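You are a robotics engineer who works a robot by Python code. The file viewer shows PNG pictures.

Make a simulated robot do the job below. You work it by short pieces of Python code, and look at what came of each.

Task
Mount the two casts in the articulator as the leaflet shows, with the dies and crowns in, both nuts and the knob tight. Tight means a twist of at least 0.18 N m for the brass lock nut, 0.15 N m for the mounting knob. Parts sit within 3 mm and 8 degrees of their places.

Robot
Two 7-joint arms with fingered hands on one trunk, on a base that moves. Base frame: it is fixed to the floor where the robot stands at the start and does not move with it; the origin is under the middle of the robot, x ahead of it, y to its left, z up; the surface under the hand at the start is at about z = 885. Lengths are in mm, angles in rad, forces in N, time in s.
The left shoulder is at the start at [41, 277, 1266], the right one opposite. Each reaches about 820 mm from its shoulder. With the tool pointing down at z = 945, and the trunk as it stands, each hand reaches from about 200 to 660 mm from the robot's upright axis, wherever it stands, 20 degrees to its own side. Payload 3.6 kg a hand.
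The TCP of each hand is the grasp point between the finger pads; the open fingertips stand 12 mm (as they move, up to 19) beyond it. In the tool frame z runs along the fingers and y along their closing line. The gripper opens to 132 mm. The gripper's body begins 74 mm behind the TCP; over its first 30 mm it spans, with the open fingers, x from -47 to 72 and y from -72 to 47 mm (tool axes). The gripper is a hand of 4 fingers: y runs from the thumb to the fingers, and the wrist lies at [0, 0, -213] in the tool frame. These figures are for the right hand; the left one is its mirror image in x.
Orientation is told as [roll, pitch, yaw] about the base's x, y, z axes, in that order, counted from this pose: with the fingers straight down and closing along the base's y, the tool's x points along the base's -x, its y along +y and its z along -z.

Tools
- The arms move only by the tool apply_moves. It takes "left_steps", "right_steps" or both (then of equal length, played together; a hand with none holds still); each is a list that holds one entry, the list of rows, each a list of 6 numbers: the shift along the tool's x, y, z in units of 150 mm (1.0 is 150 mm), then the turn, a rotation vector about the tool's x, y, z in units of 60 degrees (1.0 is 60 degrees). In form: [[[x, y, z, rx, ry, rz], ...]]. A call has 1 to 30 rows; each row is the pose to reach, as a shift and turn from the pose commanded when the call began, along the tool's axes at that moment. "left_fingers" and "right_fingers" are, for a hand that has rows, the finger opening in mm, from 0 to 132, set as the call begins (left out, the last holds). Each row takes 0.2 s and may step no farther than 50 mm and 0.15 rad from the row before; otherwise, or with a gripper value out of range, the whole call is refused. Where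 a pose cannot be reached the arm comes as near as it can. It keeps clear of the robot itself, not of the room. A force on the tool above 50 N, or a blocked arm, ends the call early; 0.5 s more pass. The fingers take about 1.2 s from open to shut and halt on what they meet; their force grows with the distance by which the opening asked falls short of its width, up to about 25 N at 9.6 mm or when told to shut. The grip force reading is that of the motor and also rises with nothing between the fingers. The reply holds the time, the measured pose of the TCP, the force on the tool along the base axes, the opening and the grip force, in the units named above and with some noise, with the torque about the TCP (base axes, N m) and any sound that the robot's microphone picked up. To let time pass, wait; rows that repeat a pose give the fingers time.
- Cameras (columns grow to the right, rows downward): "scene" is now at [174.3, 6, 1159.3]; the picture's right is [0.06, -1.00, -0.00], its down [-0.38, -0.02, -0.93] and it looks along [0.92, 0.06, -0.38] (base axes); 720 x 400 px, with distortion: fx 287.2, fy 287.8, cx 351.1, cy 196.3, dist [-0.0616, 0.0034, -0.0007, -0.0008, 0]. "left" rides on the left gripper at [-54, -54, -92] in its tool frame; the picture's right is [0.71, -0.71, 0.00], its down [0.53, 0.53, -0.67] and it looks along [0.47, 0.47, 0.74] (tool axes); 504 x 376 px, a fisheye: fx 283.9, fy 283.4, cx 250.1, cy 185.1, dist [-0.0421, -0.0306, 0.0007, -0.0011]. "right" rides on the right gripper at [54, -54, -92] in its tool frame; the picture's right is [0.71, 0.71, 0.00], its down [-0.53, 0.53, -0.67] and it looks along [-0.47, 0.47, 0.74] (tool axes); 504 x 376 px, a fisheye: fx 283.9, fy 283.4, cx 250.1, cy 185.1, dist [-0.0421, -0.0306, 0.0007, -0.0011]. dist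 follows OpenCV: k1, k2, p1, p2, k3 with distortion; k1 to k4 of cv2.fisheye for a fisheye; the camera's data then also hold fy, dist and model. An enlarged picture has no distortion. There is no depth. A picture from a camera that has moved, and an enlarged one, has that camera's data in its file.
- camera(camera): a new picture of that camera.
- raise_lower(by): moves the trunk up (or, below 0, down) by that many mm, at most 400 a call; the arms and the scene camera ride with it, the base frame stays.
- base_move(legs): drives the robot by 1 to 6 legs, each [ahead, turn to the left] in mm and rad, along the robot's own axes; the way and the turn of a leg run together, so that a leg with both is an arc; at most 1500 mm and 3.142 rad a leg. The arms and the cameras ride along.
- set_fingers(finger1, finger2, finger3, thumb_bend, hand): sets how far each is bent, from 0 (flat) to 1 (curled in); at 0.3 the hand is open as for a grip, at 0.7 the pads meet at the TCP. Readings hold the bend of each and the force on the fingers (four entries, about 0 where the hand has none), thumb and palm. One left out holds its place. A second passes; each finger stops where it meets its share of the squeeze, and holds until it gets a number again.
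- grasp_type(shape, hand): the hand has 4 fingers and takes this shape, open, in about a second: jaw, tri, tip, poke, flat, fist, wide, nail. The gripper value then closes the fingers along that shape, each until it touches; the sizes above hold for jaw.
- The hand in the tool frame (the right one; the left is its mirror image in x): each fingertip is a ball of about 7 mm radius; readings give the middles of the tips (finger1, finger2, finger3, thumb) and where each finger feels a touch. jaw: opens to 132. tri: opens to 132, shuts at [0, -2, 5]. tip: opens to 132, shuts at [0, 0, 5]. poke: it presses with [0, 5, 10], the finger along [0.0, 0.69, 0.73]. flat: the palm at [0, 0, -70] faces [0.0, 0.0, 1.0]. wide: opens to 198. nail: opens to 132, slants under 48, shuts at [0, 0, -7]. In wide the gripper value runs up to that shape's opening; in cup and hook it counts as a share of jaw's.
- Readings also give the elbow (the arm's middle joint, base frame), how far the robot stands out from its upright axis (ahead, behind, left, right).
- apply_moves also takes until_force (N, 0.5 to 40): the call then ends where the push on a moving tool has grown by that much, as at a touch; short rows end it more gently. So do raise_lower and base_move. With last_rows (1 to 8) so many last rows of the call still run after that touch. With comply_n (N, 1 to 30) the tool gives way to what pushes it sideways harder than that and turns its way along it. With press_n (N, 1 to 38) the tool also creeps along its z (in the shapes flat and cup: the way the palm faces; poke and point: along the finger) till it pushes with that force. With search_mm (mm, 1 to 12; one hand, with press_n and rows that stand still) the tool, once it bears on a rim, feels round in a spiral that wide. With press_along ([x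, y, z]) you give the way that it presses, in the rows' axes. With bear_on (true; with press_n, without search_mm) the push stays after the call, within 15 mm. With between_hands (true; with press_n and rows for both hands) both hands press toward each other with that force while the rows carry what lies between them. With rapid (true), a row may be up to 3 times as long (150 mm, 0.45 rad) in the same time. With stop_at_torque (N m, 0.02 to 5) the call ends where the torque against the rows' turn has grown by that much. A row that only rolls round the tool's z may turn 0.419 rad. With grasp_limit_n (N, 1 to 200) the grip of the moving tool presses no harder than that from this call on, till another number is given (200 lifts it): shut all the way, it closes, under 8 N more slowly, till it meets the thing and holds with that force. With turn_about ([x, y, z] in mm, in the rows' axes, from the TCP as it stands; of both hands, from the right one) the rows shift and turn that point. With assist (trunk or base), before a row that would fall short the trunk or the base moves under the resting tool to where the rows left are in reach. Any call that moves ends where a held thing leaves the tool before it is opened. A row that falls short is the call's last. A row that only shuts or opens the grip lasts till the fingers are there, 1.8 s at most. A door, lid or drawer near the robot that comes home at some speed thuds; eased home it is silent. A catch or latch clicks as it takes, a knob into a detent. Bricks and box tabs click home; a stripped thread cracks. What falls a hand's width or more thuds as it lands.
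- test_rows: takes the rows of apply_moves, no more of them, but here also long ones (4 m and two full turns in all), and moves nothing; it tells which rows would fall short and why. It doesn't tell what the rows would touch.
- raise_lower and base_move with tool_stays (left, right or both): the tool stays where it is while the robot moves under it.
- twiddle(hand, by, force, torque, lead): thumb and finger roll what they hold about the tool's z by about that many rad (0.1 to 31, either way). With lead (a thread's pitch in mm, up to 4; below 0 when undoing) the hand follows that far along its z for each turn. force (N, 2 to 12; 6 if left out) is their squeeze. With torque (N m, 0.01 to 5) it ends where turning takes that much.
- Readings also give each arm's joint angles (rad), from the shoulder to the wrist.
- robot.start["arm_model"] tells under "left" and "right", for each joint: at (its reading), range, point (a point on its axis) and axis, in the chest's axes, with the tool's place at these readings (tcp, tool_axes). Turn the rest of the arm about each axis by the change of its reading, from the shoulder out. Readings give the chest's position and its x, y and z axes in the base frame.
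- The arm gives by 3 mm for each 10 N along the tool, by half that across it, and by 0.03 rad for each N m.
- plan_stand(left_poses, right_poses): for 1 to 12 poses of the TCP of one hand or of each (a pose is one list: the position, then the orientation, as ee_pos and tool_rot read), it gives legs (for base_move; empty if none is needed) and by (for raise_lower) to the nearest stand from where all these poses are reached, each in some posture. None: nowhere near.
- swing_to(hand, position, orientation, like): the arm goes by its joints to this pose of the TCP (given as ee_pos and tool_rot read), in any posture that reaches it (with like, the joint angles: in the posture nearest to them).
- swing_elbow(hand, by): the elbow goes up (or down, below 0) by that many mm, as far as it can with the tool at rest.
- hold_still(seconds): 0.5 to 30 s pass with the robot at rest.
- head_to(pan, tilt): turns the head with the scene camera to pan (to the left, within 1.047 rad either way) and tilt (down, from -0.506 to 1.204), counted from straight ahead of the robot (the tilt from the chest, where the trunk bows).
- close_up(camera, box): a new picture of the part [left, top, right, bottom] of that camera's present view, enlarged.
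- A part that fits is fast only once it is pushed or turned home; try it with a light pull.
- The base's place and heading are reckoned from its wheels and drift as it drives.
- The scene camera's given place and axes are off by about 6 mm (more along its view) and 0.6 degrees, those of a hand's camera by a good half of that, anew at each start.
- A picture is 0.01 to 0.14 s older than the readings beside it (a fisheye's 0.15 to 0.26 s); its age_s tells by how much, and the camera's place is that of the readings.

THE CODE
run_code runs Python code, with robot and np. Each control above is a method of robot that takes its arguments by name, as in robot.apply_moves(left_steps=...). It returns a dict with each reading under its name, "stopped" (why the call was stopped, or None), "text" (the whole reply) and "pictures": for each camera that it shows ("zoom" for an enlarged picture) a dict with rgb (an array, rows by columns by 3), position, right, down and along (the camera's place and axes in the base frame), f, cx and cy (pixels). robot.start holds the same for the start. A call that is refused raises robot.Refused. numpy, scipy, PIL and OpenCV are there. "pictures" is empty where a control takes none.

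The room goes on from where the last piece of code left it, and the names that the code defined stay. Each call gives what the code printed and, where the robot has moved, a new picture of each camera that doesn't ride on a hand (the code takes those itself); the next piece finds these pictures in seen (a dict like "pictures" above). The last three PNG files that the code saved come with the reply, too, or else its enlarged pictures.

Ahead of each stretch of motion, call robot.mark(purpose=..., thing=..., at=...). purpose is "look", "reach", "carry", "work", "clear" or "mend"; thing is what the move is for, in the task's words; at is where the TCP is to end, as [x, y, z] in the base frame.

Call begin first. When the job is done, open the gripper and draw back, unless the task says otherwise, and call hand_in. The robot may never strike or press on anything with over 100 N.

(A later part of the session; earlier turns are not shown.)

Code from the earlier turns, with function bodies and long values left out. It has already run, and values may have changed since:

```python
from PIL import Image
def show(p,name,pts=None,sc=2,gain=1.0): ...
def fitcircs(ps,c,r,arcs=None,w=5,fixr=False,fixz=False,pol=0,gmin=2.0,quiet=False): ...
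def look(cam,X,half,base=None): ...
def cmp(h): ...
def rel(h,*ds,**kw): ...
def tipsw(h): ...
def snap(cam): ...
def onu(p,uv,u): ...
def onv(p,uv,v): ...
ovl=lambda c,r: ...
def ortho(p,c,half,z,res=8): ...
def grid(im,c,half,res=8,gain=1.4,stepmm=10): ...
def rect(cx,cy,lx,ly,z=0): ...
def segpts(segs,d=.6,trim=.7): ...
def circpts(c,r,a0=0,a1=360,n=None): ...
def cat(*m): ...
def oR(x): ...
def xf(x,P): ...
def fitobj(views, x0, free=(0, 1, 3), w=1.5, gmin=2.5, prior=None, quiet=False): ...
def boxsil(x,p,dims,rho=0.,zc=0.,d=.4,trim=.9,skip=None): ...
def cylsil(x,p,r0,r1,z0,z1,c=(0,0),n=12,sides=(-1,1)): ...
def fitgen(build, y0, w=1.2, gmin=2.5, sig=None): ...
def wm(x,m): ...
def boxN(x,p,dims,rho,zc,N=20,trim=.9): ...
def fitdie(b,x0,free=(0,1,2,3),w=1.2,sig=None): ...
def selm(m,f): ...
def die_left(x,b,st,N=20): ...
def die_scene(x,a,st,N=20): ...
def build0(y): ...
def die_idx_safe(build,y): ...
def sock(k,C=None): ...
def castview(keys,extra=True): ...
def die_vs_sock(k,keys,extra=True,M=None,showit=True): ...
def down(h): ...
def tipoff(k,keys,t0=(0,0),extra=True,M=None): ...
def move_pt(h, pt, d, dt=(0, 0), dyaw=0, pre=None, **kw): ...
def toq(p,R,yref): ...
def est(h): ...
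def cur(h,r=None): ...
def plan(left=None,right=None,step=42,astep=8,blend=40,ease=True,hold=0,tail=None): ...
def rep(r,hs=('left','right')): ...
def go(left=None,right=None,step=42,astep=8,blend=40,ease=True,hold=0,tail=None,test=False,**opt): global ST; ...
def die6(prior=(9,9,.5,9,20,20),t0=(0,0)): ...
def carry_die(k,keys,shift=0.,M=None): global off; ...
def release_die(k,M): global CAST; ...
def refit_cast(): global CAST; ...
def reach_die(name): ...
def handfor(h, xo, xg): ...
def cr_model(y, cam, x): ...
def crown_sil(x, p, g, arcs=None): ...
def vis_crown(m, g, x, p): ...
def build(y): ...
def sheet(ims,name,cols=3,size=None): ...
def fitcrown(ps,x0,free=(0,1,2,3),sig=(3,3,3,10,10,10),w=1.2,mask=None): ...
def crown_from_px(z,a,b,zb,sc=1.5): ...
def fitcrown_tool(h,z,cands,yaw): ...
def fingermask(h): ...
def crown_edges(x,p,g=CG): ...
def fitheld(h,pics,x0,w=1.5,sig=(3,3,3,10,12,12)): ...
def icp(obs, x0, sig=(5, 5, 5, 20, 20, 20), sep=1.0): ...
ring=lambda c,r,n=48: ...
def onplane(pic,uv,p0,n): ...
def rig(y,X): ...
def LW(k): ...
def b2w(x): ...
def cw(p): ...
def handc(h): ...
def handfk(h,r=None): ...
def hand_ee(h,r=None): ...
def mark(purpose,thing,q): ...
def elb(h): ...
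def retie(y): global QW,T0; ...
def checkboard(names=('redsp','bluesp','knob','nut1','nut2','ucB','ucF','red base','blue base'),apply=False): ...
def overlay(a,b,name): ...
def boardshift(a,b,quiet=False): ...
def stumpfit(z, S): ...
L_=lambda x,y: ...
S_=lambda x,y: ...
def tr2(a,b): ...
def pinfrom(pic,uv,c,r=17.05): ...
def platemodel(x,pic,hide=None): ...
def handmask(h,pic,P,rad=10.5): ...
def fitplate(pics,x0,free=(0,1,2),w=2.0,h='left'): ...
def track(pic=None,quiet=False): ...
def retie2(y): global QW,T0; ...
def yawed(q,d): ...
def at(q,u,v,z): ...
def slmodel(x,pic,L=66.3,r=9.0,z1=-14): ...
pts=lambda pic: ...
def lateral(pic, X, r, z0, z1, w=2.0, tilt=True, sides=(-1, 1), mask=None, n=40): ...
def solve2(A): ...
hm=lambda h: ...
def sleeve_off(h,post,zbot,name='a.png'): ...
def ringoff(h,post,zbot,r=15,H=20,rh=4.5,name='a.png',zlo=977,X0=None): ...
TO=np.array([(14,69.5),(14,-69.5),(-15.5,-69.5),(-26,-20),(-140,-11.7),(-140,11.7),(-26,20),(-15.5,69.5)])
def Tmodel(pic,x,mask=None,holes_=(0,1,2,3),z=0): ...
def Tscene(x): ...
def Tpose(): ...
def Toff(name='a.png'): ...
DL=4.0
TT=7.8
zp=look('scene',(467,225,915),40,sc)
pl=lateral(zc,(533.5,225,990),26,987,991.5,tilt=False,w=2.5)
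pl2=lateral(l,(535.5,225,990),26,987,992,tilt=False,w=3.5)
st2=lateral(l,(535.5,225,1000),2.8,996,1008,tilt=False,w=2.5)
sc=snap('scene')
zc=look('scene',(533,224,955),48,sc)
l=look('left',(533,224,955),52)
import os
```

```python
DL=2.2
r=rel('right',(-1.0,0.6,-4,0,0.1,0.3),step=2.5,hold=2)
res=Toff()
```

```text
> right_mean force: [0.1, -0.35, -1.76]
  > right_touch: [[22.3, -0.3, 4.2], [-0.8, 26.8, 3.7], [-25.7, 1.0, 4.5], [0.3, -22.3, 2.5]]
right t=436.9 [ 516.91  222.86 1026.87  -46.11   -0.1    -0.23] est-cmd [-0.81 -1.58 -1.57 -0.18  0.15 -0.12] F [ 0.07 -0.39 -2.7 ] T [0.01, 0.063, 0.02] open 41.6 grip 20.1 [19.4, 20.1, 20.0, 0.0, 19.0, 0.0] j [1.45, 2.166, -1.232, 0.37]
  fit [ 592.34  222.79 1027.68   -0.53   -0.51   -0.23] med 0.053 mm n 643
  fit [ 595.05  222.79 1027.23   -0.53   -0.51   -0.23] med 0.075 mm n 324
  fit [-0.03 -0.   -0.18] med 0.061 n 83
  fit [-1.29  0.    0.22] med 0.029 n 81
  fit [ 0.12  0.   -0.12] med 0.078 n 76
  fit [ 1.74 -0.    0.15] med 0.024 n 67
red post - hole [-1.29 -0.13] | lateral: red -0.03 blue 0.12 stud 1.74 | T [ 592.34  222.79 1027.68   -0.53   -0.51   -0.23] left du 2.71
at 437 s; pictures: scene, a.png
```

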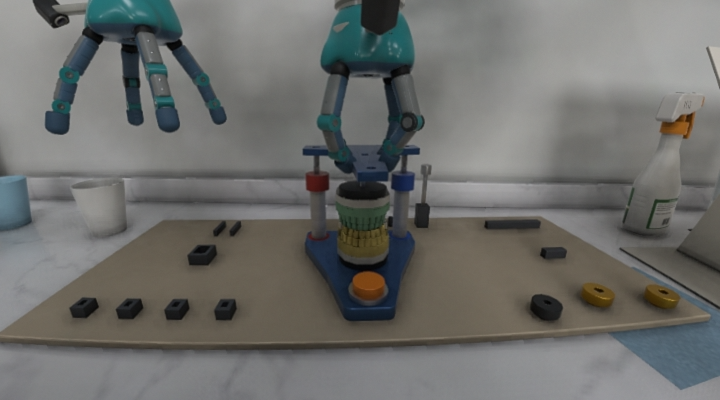

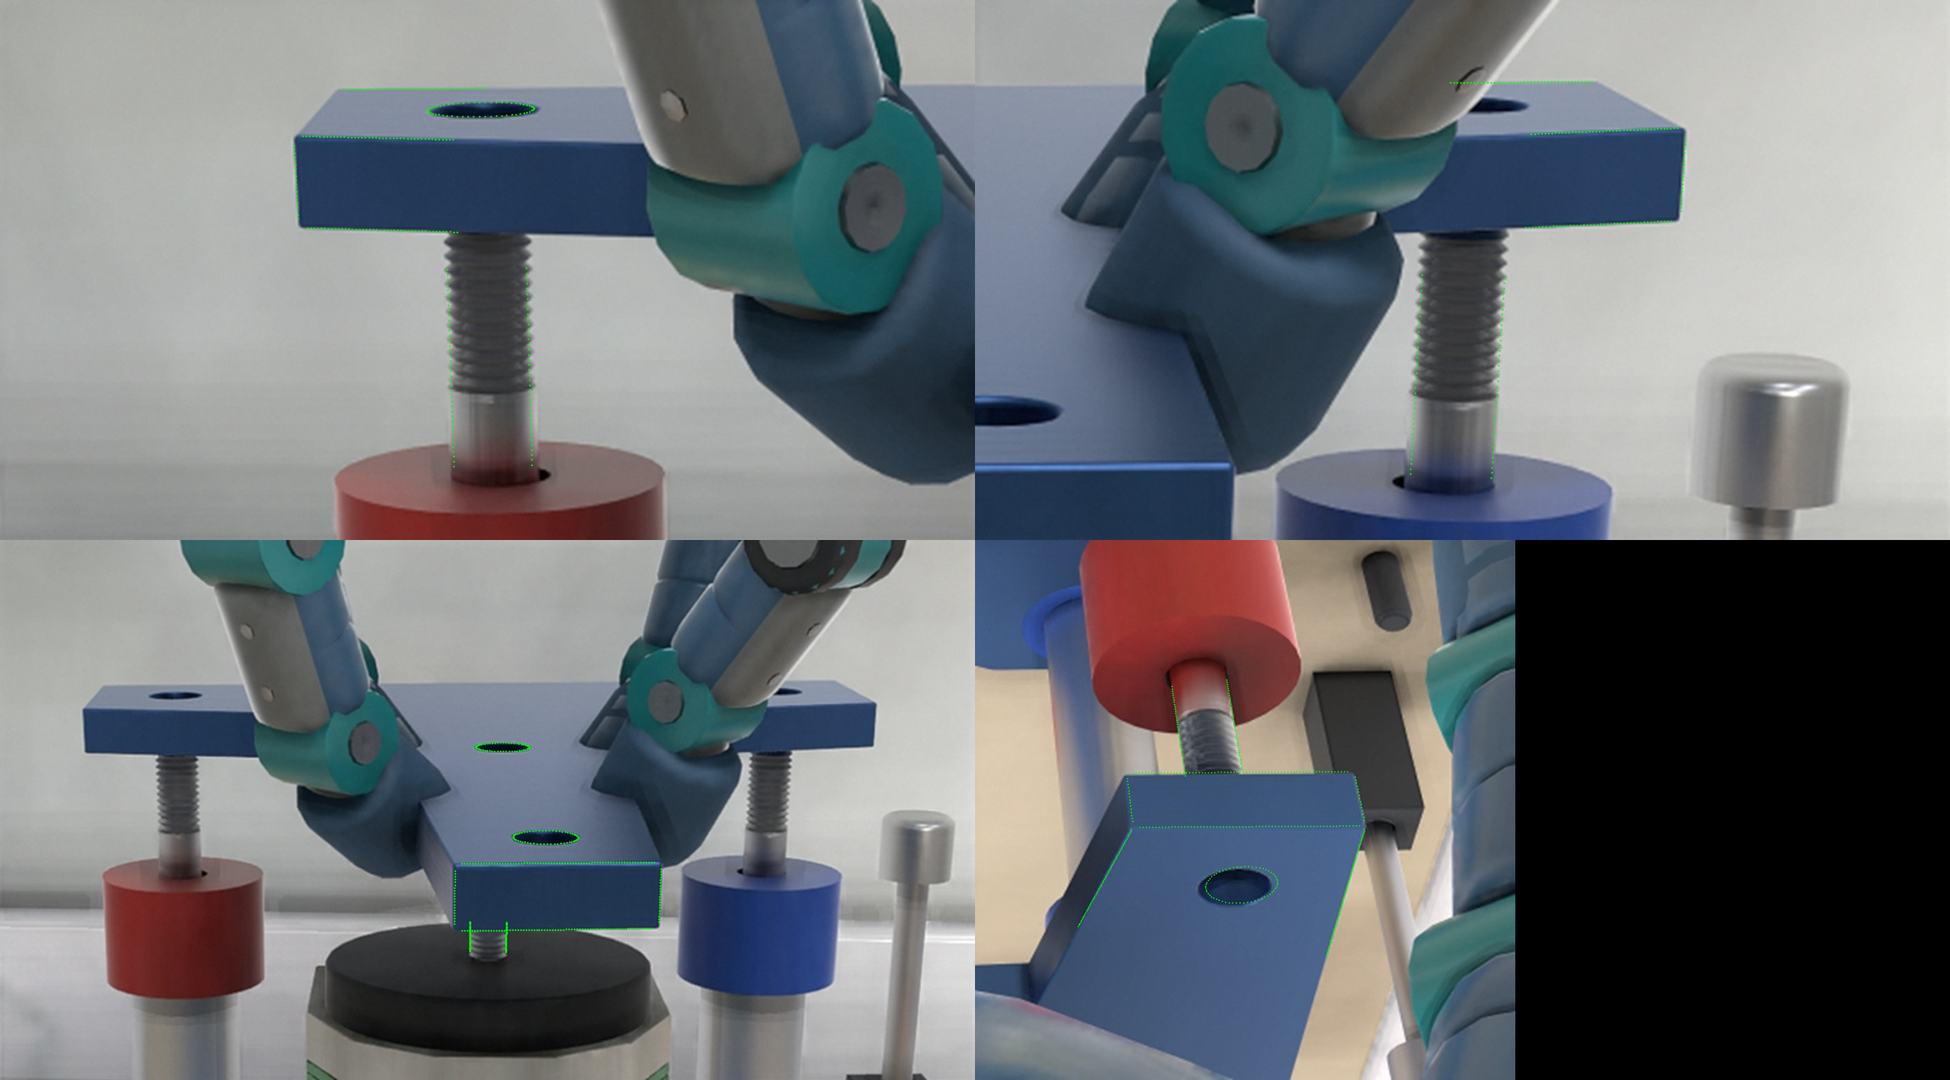

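```python
r=rel('right',(-0.1,0.6,-1,0,0.3,0),step=2,tail=[1.5]*8,until_force=2.5)
print(Tpose())
sc=snap('scene');zs=look('scene',(560,223,1005),45,sc);l=look('left',(565,260,1005),50)
sheet([show(zs,None,sc=2,gain=1.5),show(l,None,sc=2,gain=1.3)],'a.png',cols=2,size=900)
```

```text
STOPPED: stopped in row 5 (right hand): the force on the tool changed by as much as was asked; the commanded pose now lies on the row's line, as far along as the tool got
  > right_touch: [[23.8, -1.1, 3.1], [-1.1, 27.1, 4.1], [-25.9, 1.4, 4.3], [0.3, -21.6, 3.6]]
right t=438.5 [ 517.25  224.42 1023.12  -46.15   -0.04   -0.33] est-cmd [-0.37 -0.62  7.68 -0.22 -0.08 -0.22] F [-0.9  -0.05 -1.4 ] T [-0.023, 0.077, -0.04] open 41.4 grip 19.9 [19.9, 20.0, 20.9, 0.1, 19.2, 0.0] j [1.454, 2.159, -1.223, 0.377]
[ 592.68  223.51 1023.07   -0.56    0.32    0.08]
at 439 s; pictures: scene, a.png
```

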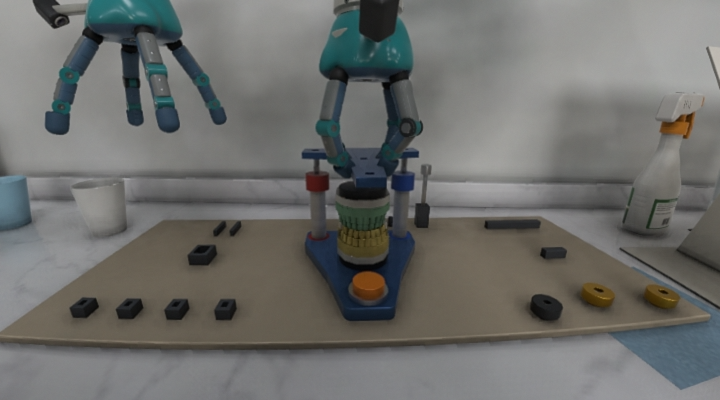

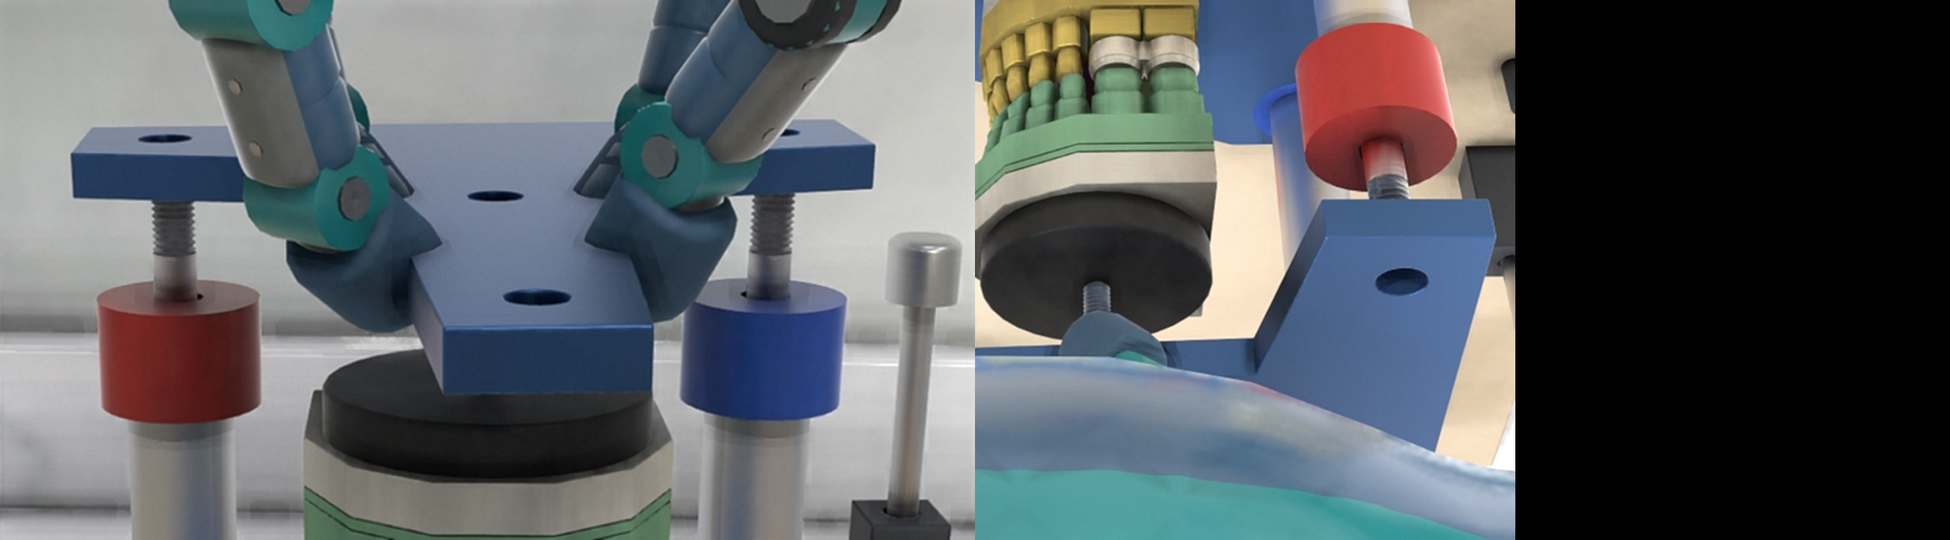

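```python
res=Toff()
```

```text
fit [ 592.68  223.63 1023.73   -0.69   -0.74   -0.64] med 0.050 mm n 634
  fit [ 593.94  223.63 1023.95   -0.69   -0.74   -0.64] med 0.088 mm n 323
  fit [-0.78 -0.   -0.16] med 0.041 n 79
  fit [-0.82  0.    0.21] med 0.035 n 79
  fit [-0.73  0.   -0.14] med 0.100 n 80
  fit [0. 0. 0.] med 0.000 n 3
red post - hole [-0.68 -0.83] | lateral: red -0.78 blue -0.73 stud 0.00 | T [ 592.68  223.63 1023.73   -0.69   -0.74   -0.64] left du 1.26
at 439 s; pictures: a.png
```

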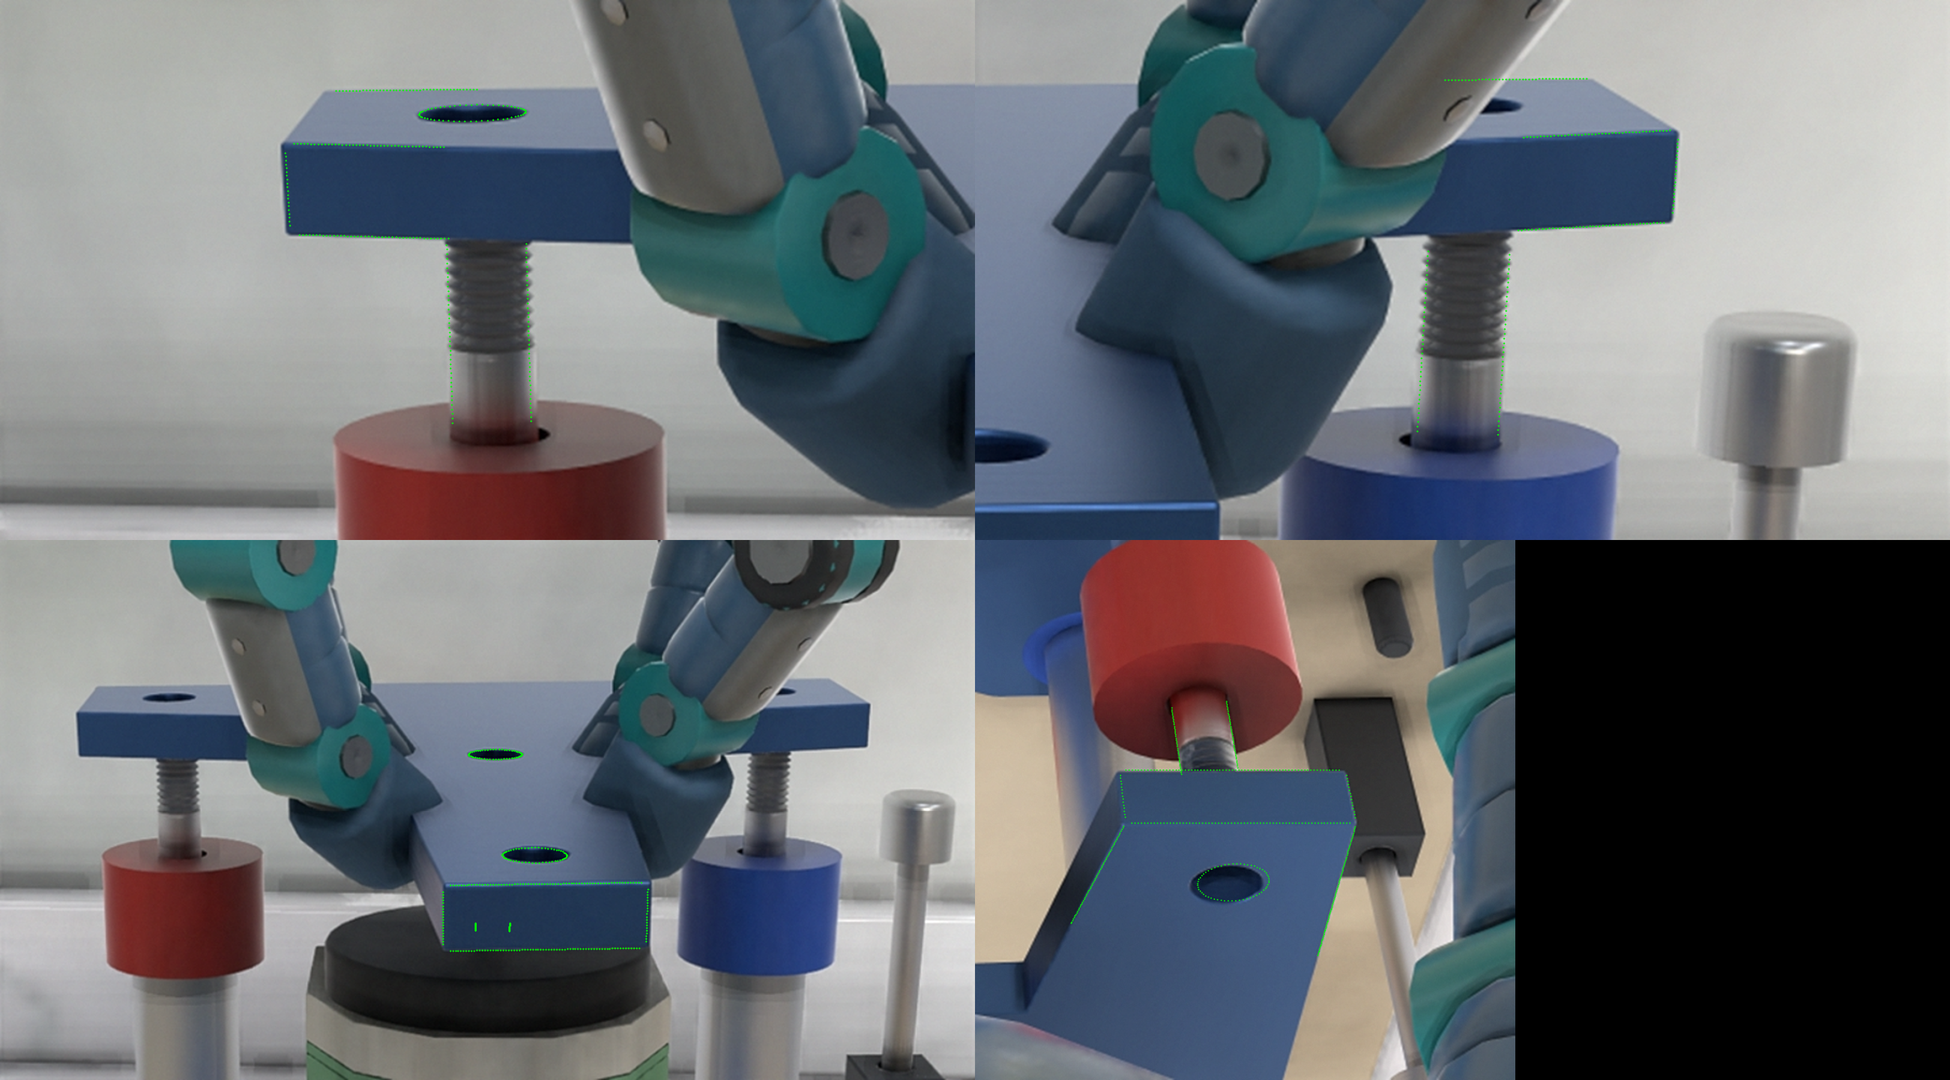

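```python
r=rel('right',(0.2,-0.2,-1,0,0.5,0.4),step=2,tail=[1.5]*6,until_force=4)
print(Tpose())
sc=snap('scene');zs=look('scene',(560,223,1005),45,sc);l=look('left',(565,260,1005),50);b=look('right',(535,223,1012),25)
sheet([show(zs,None,sc=2,gain=1.5),show(l,None,sc=2,gain=1.3),show(b,None,sc=2,gain=1.5)],'a.png',cols=2,size=900)
```

```text
STOPPED: stopped in row 3 (right hand): the force on the tool changed by as much as was asked; the commanded pose now lies on the row's line, as far along as the tool got
  > right_touch: [[23.3, -1.4, 3.9], [-0.8, 27.3, 4.1], [-25.1, 0.4, 4.5], [0.0, -21.5, 2.2]]
right t=439.7 [ 516.86  224.05 1022.55  -46.11    0.4     0.33] est-cmd [-0.59 -0.16  9.43  0.04 -0.06  0.26] F [-0.03  0.2  -0.5 ] T [0.02, 0.064, 0.01] open 41.4 grip 20.4 [20.0, 20.8, 21.3, 0.0, 19.3, 0.1] j [1.449, 2.164, -1.229, 0.367]
[ 592.29  223.2  1021.62   -0.52    0.76    0.74]
at 440 s; pictures: scene, a.png
```

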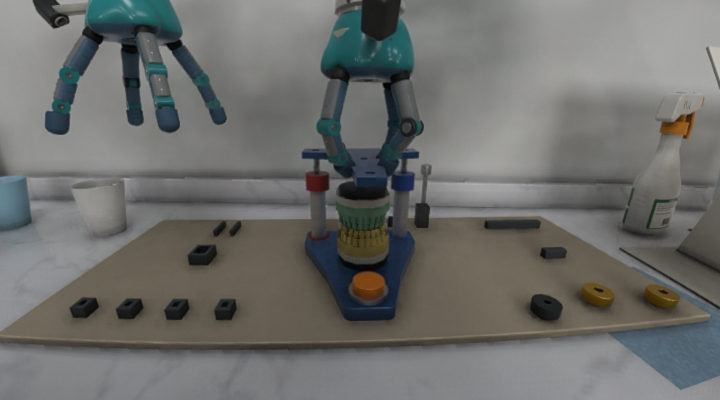

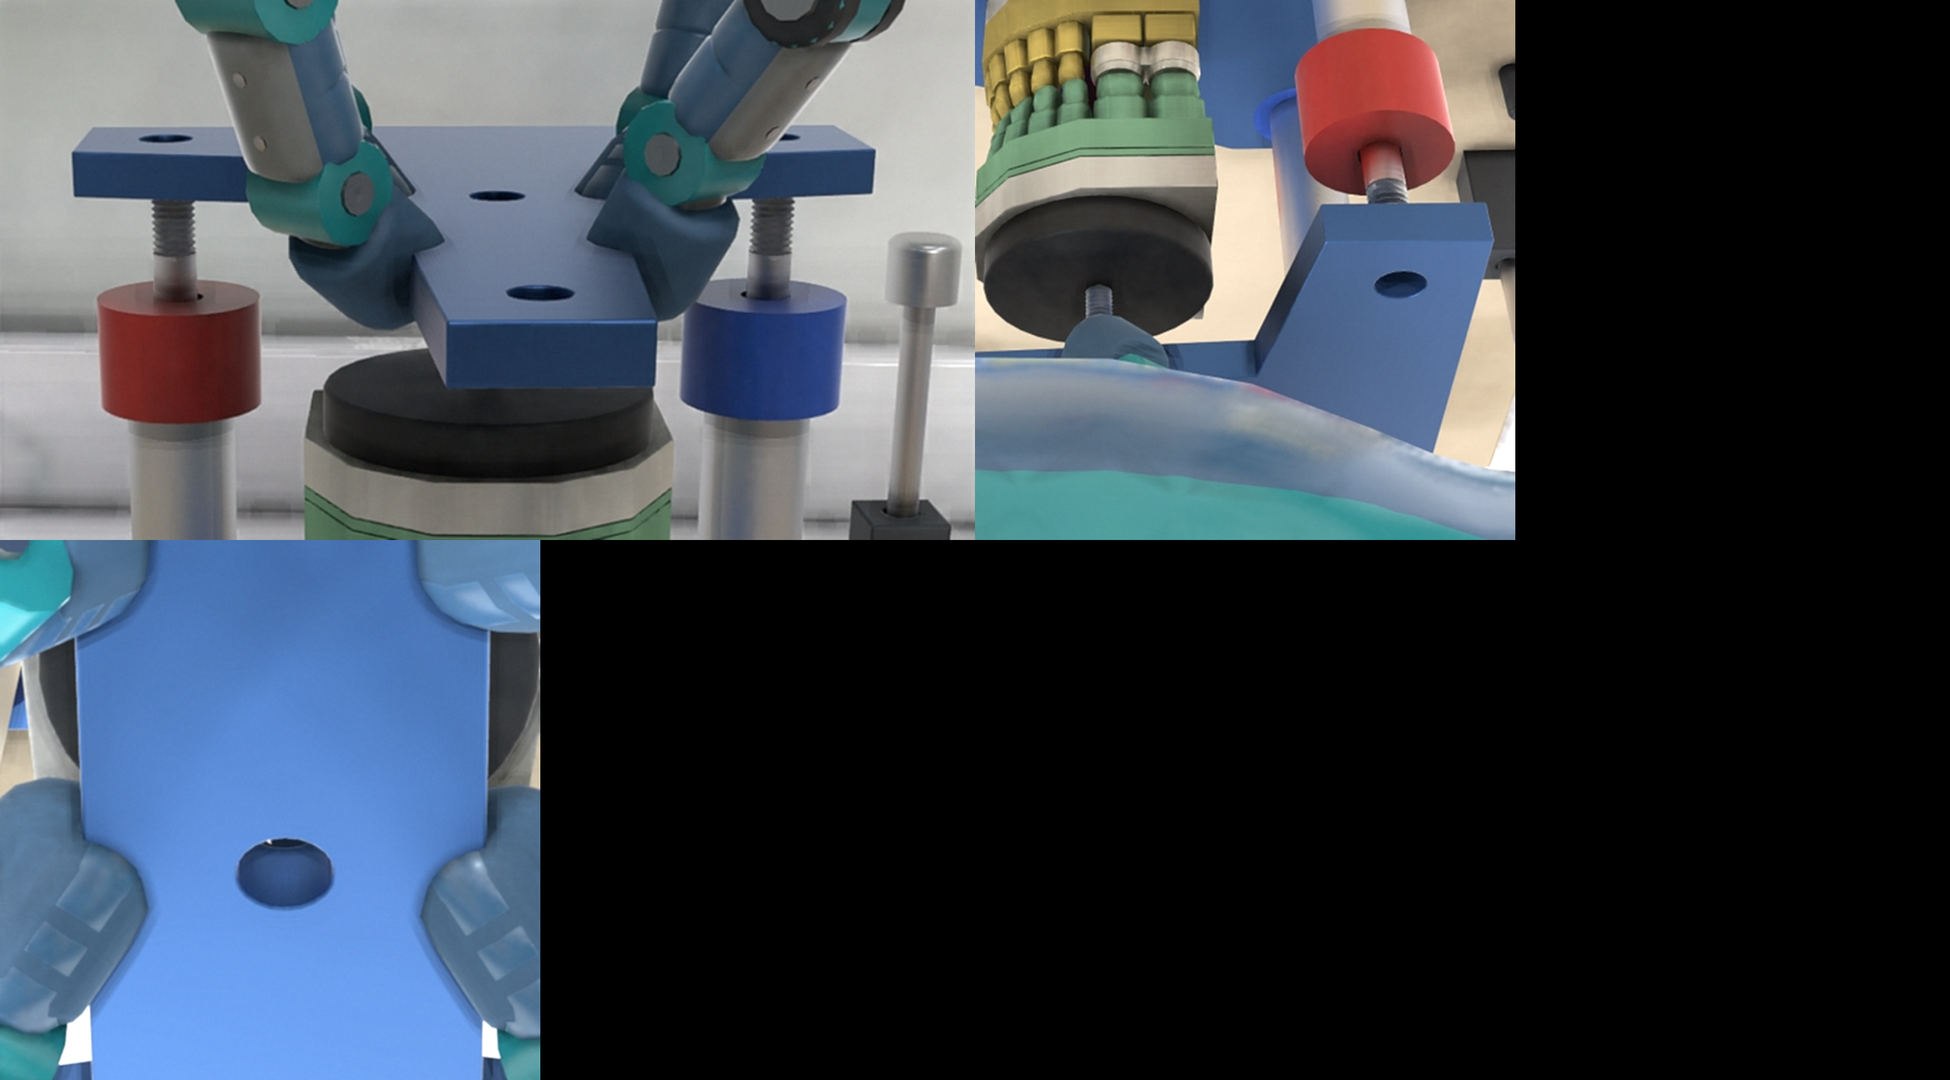

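```python
bl=snap('left');L={}
def lat(nm,X,r,z0,z1,half,w=3,**k):
    pic=look('left',(X[0],X[1],(z0+z1)/2),half,bl);a_=lateral(pic,X,r,z0,z1,w=w,tilt=k.pop('tilt',False),**k);L[nm]=pic
    print(nm,'u %.2f'%(X[0]+a_[1]/a_[0][0]),'slope %.2f'%np.degrees(a_[2]));return a_
lat('red post',(594,277.9,1000),3.9,995,1003,28)
lat('red sleeve',(594,277.9,940),10,915,965,40,tilt=True)
lat('blue sleeve',(594,167.9,930),10,912,950,40,tilt=True,sides=(1,))
lat('blue sleeve',(594,167.9,930),10,912,950,40,tilt=True,sides=(-1,))
lat('puck',(468,223.1,916),15,913,920,35)
lat('stud',(536,224.9,997),2.9,994,1000,30)
pk=fitcircs([L['puck']],(468,223.1,921.3),15,w=8,fixz=True)
pl=fitcircs([L['stud']],(536,224.9,993.4),25.7,w=8,fixz=True,arcs=[(-100,100)])
sheet([show(p_,None,sc=2,gain=1.3) for p_ in L.values()],'a.png',cols=3,size=600)
```

```text
fit [-0.06  0.    0.02] med 0.029 n 83
red post u 593.94 slope 0.00
  fit [ 0.43  0.02 -0.09] med 0.014 n 83
red sleeve u 594.44 slope 0.03
  fit [-0.11  0.03  0.  ] med 0.016 n 43
blue sleeve u 593.89 slope 0.04
  fit [  2.09 -16.96   0.  ] med 0.144 n 18
blue sleeve u 596.11 slope -19.44
  fit [ 0.18  0.   -0.11] med 0.038 n 83
puck u 468.19 slope 0.00
  fit [0.11 0.   0.06] med 0.032 n 83
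stud u 536.11 slope 0.00
  circle [467.8  222.06 921.3 ] r 14.81 med 0.22 n 120
  circle [536.01 223.83 993.4 ] r 25.88 med 0.42 n 53
at 440 s; pictures: a.png
```

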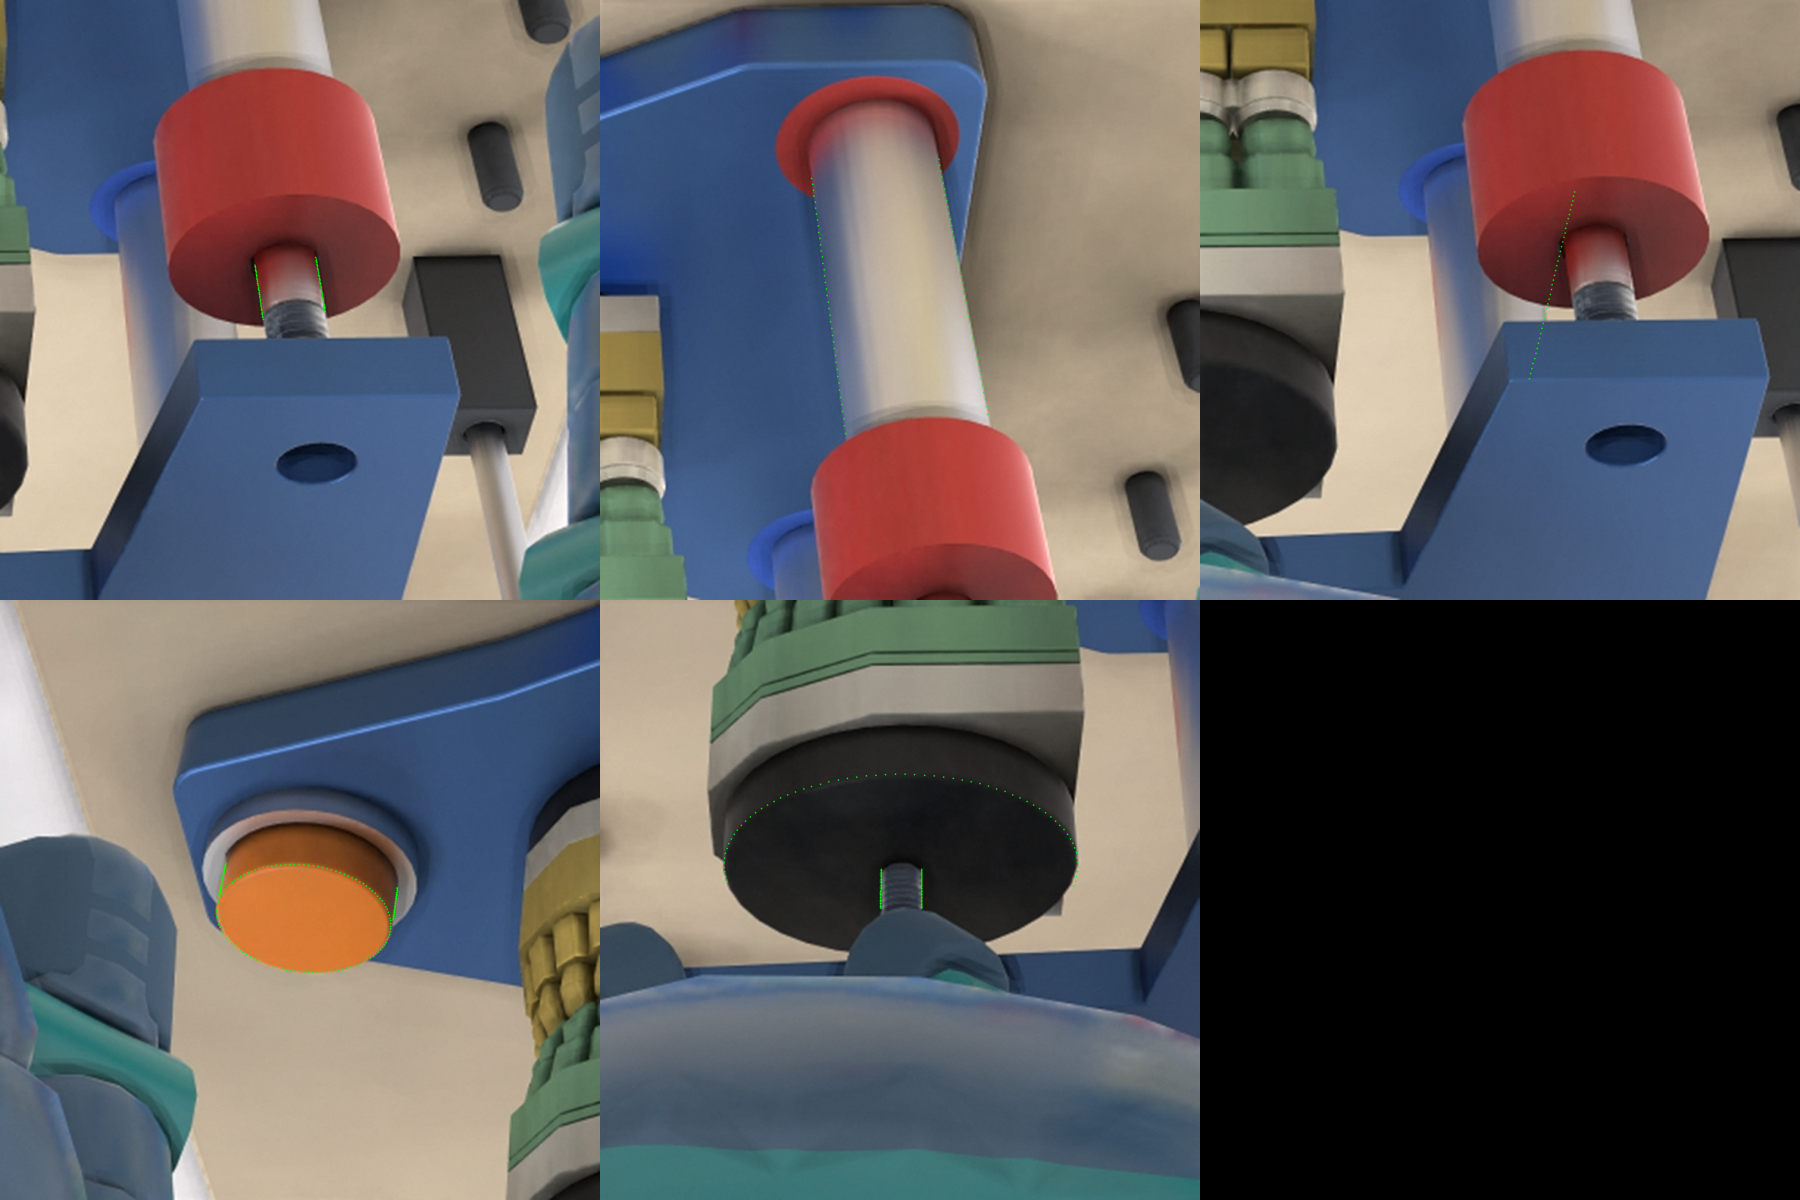

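```python
mark('mend','upper arm',(517,45,1050))
qT=cur('right').copy()
r=go(right=[at(qT,qT[0],qT[1],1048)],step=9)
mark('mend','upper cast',(535,225,981))
Lw=[(545,340,1062,160,0,0),(535.1,225.0,1050,180,0,0)]
Rw=[at(qT,517,120,1052),at(qT,517,40,1052)]
go(left=Lw,right=Rw,test=True)
r=go(left=Lw,right=Rw,step=24,left_fingers=78,hold=2)
print(elb('left'),elb('right'))
b=look('left',(536,225,990),55);a=look('scene',(535,224,1000),80)
pl=fitcircs([b],(536,224.9,993.4),25.8,w=10,fixz=True)
sheet([show(a,None,sc=2,gain=1.5),show(b,None,sc=2,gain=1.3)],'a.png',cols=2,size=900)
```

```text
> right_touch: [[22.6, -0.6, 4.3], [-1.7, 27.0, 4.0], [-25.3, 1.2, 3.6], [0.1, -22.2, 3.2]]
right t=441.0 [ 517.92  222.88 1048.42  -46.15    0.47    0.34] est-cmd [ 1.06 -1.17  0.42 -0.04  0.08  0.01] F [ 0.81  0.04 -2.  ] T [-0.02, 0.057, 0.02] open 40.7 grip 20.2 [20.1, 20.7, 21.6, 0.1, 19.5, 0.0] j [1.426, 2.185, -1.285, 0.351]
rows 8 every row is in reach
  > left_mean force: [0.04, -0.36, -0.09]
  > right_mean force: [-0.06, -0.2, -1.6]
  > right_touch: [[23.3, -1.2, 4.5], [-1.6, 26.8, 4.3], [-24.3, 0.6, 3.7], [0.6, -22.1, 4.6]]
left t=444.1 [ 535.24  225.04 1050.77  179.71   -0.19   -0.16] est-cmd [ 0.14  0.04  0.77 -0.29 -0.19 -0.16] F [ 0.28  0.76 -0.2 ] T [-0.023, 0.016, 0.01] open 77.1 grip 0.0 [0.0, 0.1, 0.0, 0.0, 0.0, 0.1] j [1.272, -1.321, 1.592, 2.854]
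right t=444.1 [ 517.36   39.71 1052.45  -46.16    0.44    0.38] est-cmd [ 0.36 -0.29  0.45 -0.05  0.04  0.05] F [ 0.31 -0.66 -0.7 ] T [-0.012, 0.069, 0.01] open 40.7 grip 20.3 [20.1, 20.0, 20.4, 0.0, 19.4, 0.0] j [1.73, 2.1, -1.283, 0.143]
[ 427.92  492.55 1251.9 ] [ 326.17 -170.79 1335.9 ]
  circle [535.32 225.42 993.4 ] r 25.51 med 0.23 n 120
at 444 s; pictures: scene, a.png
```

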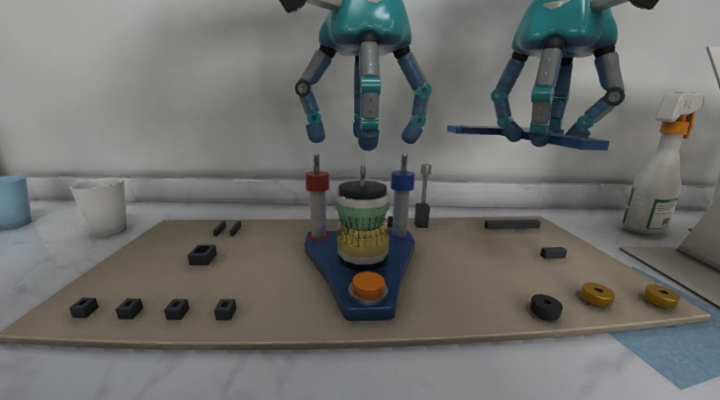

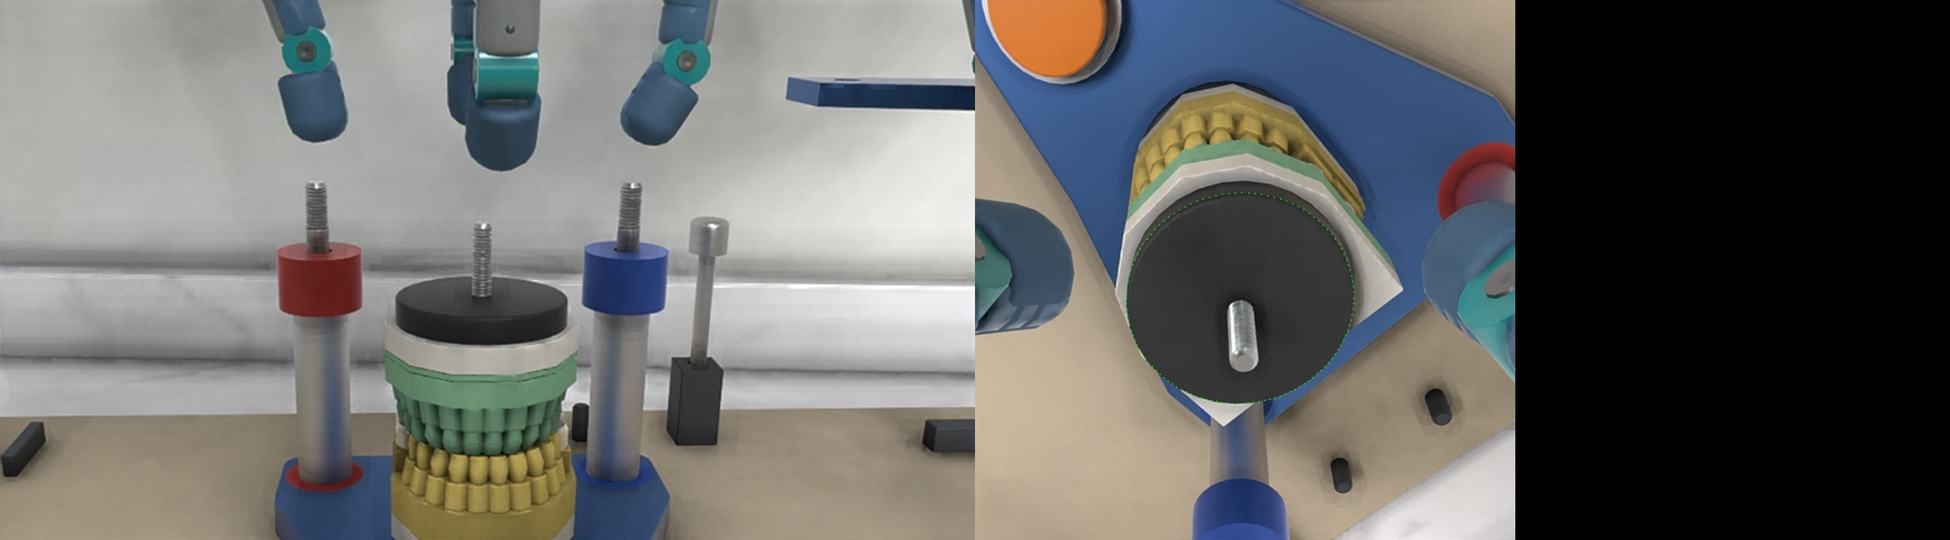

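```python
def castoff(name='a.png',post=True):
    sc=snap('scene');bl=snap('left')
    zs=look('scene',(560,223,990),42,sc);b=look('left',(535,224,998),32,bl);bb=look('left',(594,168,990),26,bl)
    Xr=np.array([593.9,277.9,1000]);Xb=np.array([593.6,167.9,1000]);Xs=np.array([534.5,224,1000])
    r1=lateral(zs,Xr,3.8,995,1012,tilt=False,w=2);b1=lateral(zs,Xb,3.8,995,1012,tilt=False,w=2)
    s1=lateral(zs,Xs,25.8,987.5,992,tilt=False,w=1.5);vm=222.9+(r1[1]+b1[1])/2
    s2=lateral(b,Xs,2.9,995,1011,tilt=False,w=3)
    b2=lateral(bb,Xb,15,976,990,tilt=False,w=2.5);b3=lateral(bb,Xb,3.9,995,1001,tilt=False,w=2) if post else b2
    S=Xs[:2]+solve2([s1,s2]);B=Xb[:2]+solve2([b1,b3]);nomi=np.array([B[0]+.2-60,vm+.25])
    print('stud',S,'blue post',B,'spacer-post %.2f'%(b2[1]-b3[1]),'nominal',nomi,'OFF',S-nomi)
    sheet([show(zs,None,sc=2,gain=1.5),show(b,None,sc=2,gain=1.3),show(bb,None,sc=2,gain=1.3)],name,cols=3,size=640);return S,S-nomi
S,off=castoff()
```

```text
fit [-0.23 -0.   -0.38] med 0.064 n 83
  fit [-0.28  0.   -0.31] med 0.175 n 83
  fit [ 0.69  0.   -0.03] med 0.009 n 83
  fit [ 2.23  0.   -0.29] med 0.057 n 83
  fit [ 0.75  0.   -0.04] med 0.015 n 83
  fit [ 0.64  0.   -0.27] med 0.036 n 78
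stud [537.27 224.45] blue post [595.23 167.23] spacer-post 0.11 nominal [535.43 222.9 ] OFF [1.84 1.55]
at 444 s; pictures: a.png
```

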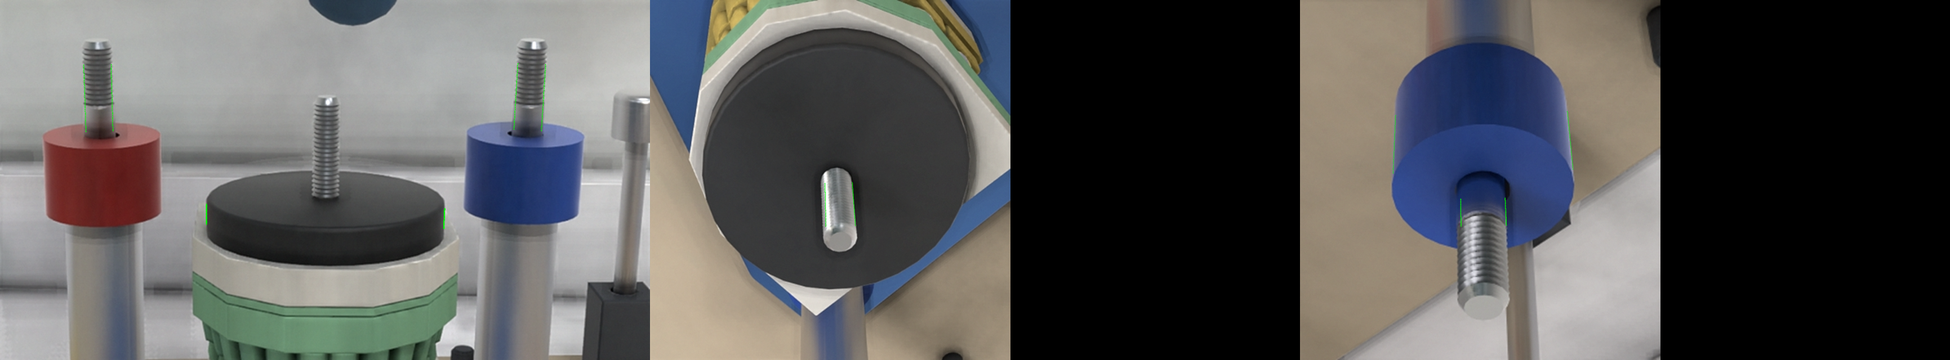

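```python
r=go(left=[(535.2,224.9,982,180,0,0)],step=16,hold=1)
r=rel('left',(0,0,0),left_fingers=0,grasp_limit_n=4,hold=4)
print(tipsw('left'))
S,off=castoff(post=False)
```

```text
left t=446.0 [535.58 224.65 981.48 179.63  -0.21  -0.13] est-cmd [ 0.38 -0.25 -0.52 -0.37 -0.21 -0.13] F [-0.36  0.34 -0.2 ] T [0.018, -0.048, -0.02] open 77.1 grip 0.1 [0.1, 0.0, 0.2, 0.0, 0.0, 0.0] j [1.316, -1.4, 1.484, 2.878]
  > left_mean force: [-0.11, 0.13, 0.14]
  > left_touch: [[-27.8, -0.1, 4.8], [-0.1, 28.8, 5.3], [26.1, -0.5, 4.8], [0.6, -29.4, 5.1]]
left t=448.3 [535.38 224.61 981.56 179.63  -0.22  -0.09] est-cmd [ 0.18 -0.29 -0.44 -0.37 -0.22 -0.09] F [-0.43  0.13  0.3 ] T [0.01, 0.002, 0.01] open 52.6 grip 3.9 [3.8, 3.6, 3.0, 0.0, 4.0, 0.0] j [1.316, -1.398, 1.484, 2.878]
[[502.79 225.1  976.8 ]
 [534.87 190.39 976.09]
 [566.78 223.88 975.41]
 [535.7  257.08 975.93]]
  fit [-0.29  0.   -0.39] med 0.137 n 52
  fit [-0.63 -0.    0.09] med 0.132 n 69
  fit [ 0.57 -0.   -0.05] med 0.010 n 83
  fit [ 1.49  0.   -0.31] med 0.051 n 83
  fit [-0.14 -0.   -0.09] med 0.015 n 83
stud [536.22 224.42] blue post [594.23 167.11] spacer-post 0.00 nominal [534.43 222.69] OFF [1.8  1.73]
at 448 s; pictures: scene, a.png
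```

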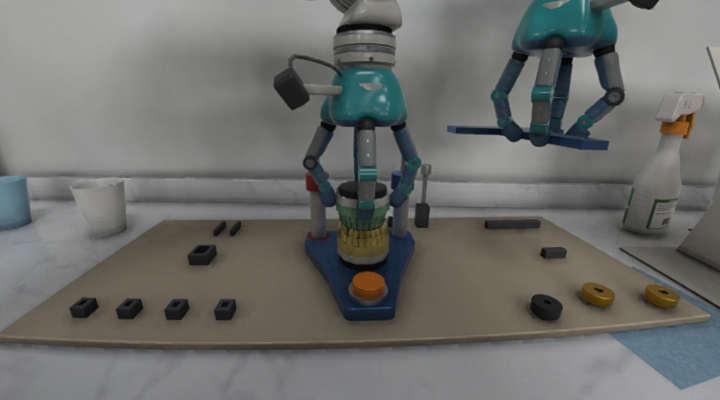

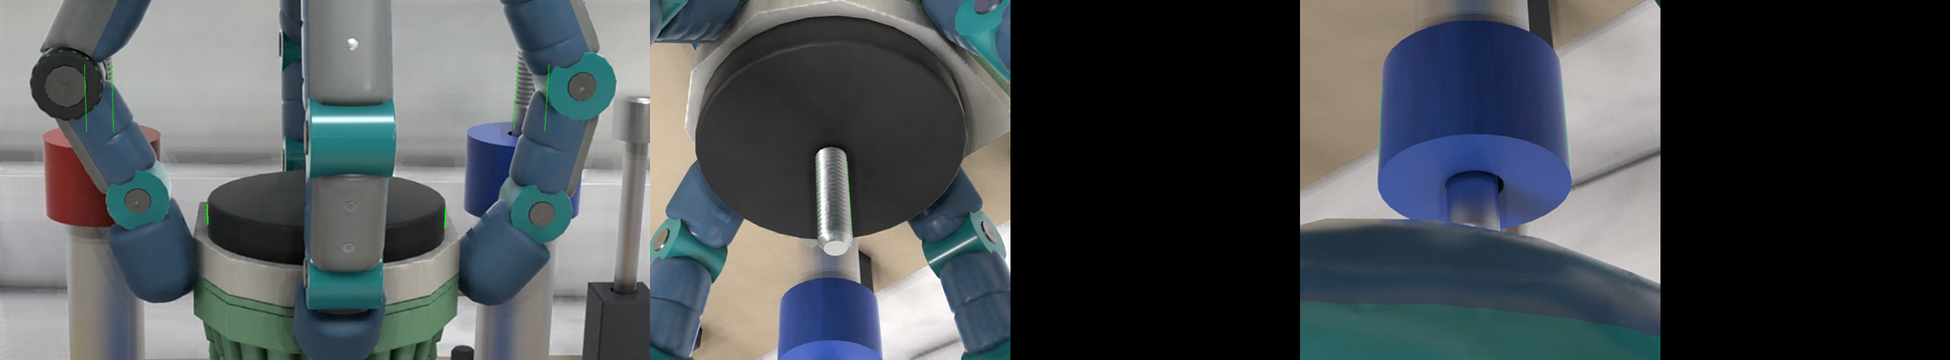

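```python
r=rel('left',(-2.3,-2.0,0),step=1.2,hold=2)
S,off=castoff(post=False);print('v against the fixed nominal',S[1]-222.9)
```

```text
> left_mean force: [-0.18, 0.14, 0.04]
  > left_touch: [[-27.4, -0.5, 5.3], [0.5, 28.6, 5.8], [25.8, -0.2, 5.0], [-0.6, -28.9, 4.7]]
left t=450.0 [533.81 222.92 981.44 179.63  -0.18  -0.1 ] est-cmd [ 0.91  0.02 -0.56 -0.37 -0.18 -0.1 ] F [-0.39 -0.68  0.5 ] T [0.02, 0.003, 0.02] open 52.6 grip 4.2 [3.7, 3.7, 3.3, 0.0, 4.0, 0.0] j [1.318, -1.398, 1.484, 2.883]
  fit [ 0.54 -0.    0.32] med 0.092 n 39
  fit [ 0.09 -0.   -0.69] med 0.161 n 73
  fit [ 0.7  -0.    0.21] med 0.141 n 61
  fit [-0.76  0.   -0.31] med 0.044 n 83
  fit [-0.03 -0.   -0.07] med 0.017 n 83
stud [532.37 224.89] blue post [593.41 168.04] spacer-post 0.00 nominal [533.61 223.47] OFF [-1.24  1.43]
v against the fixed nominal 1.9930458878984325
at 450 s; pictures: scene, a.png
```

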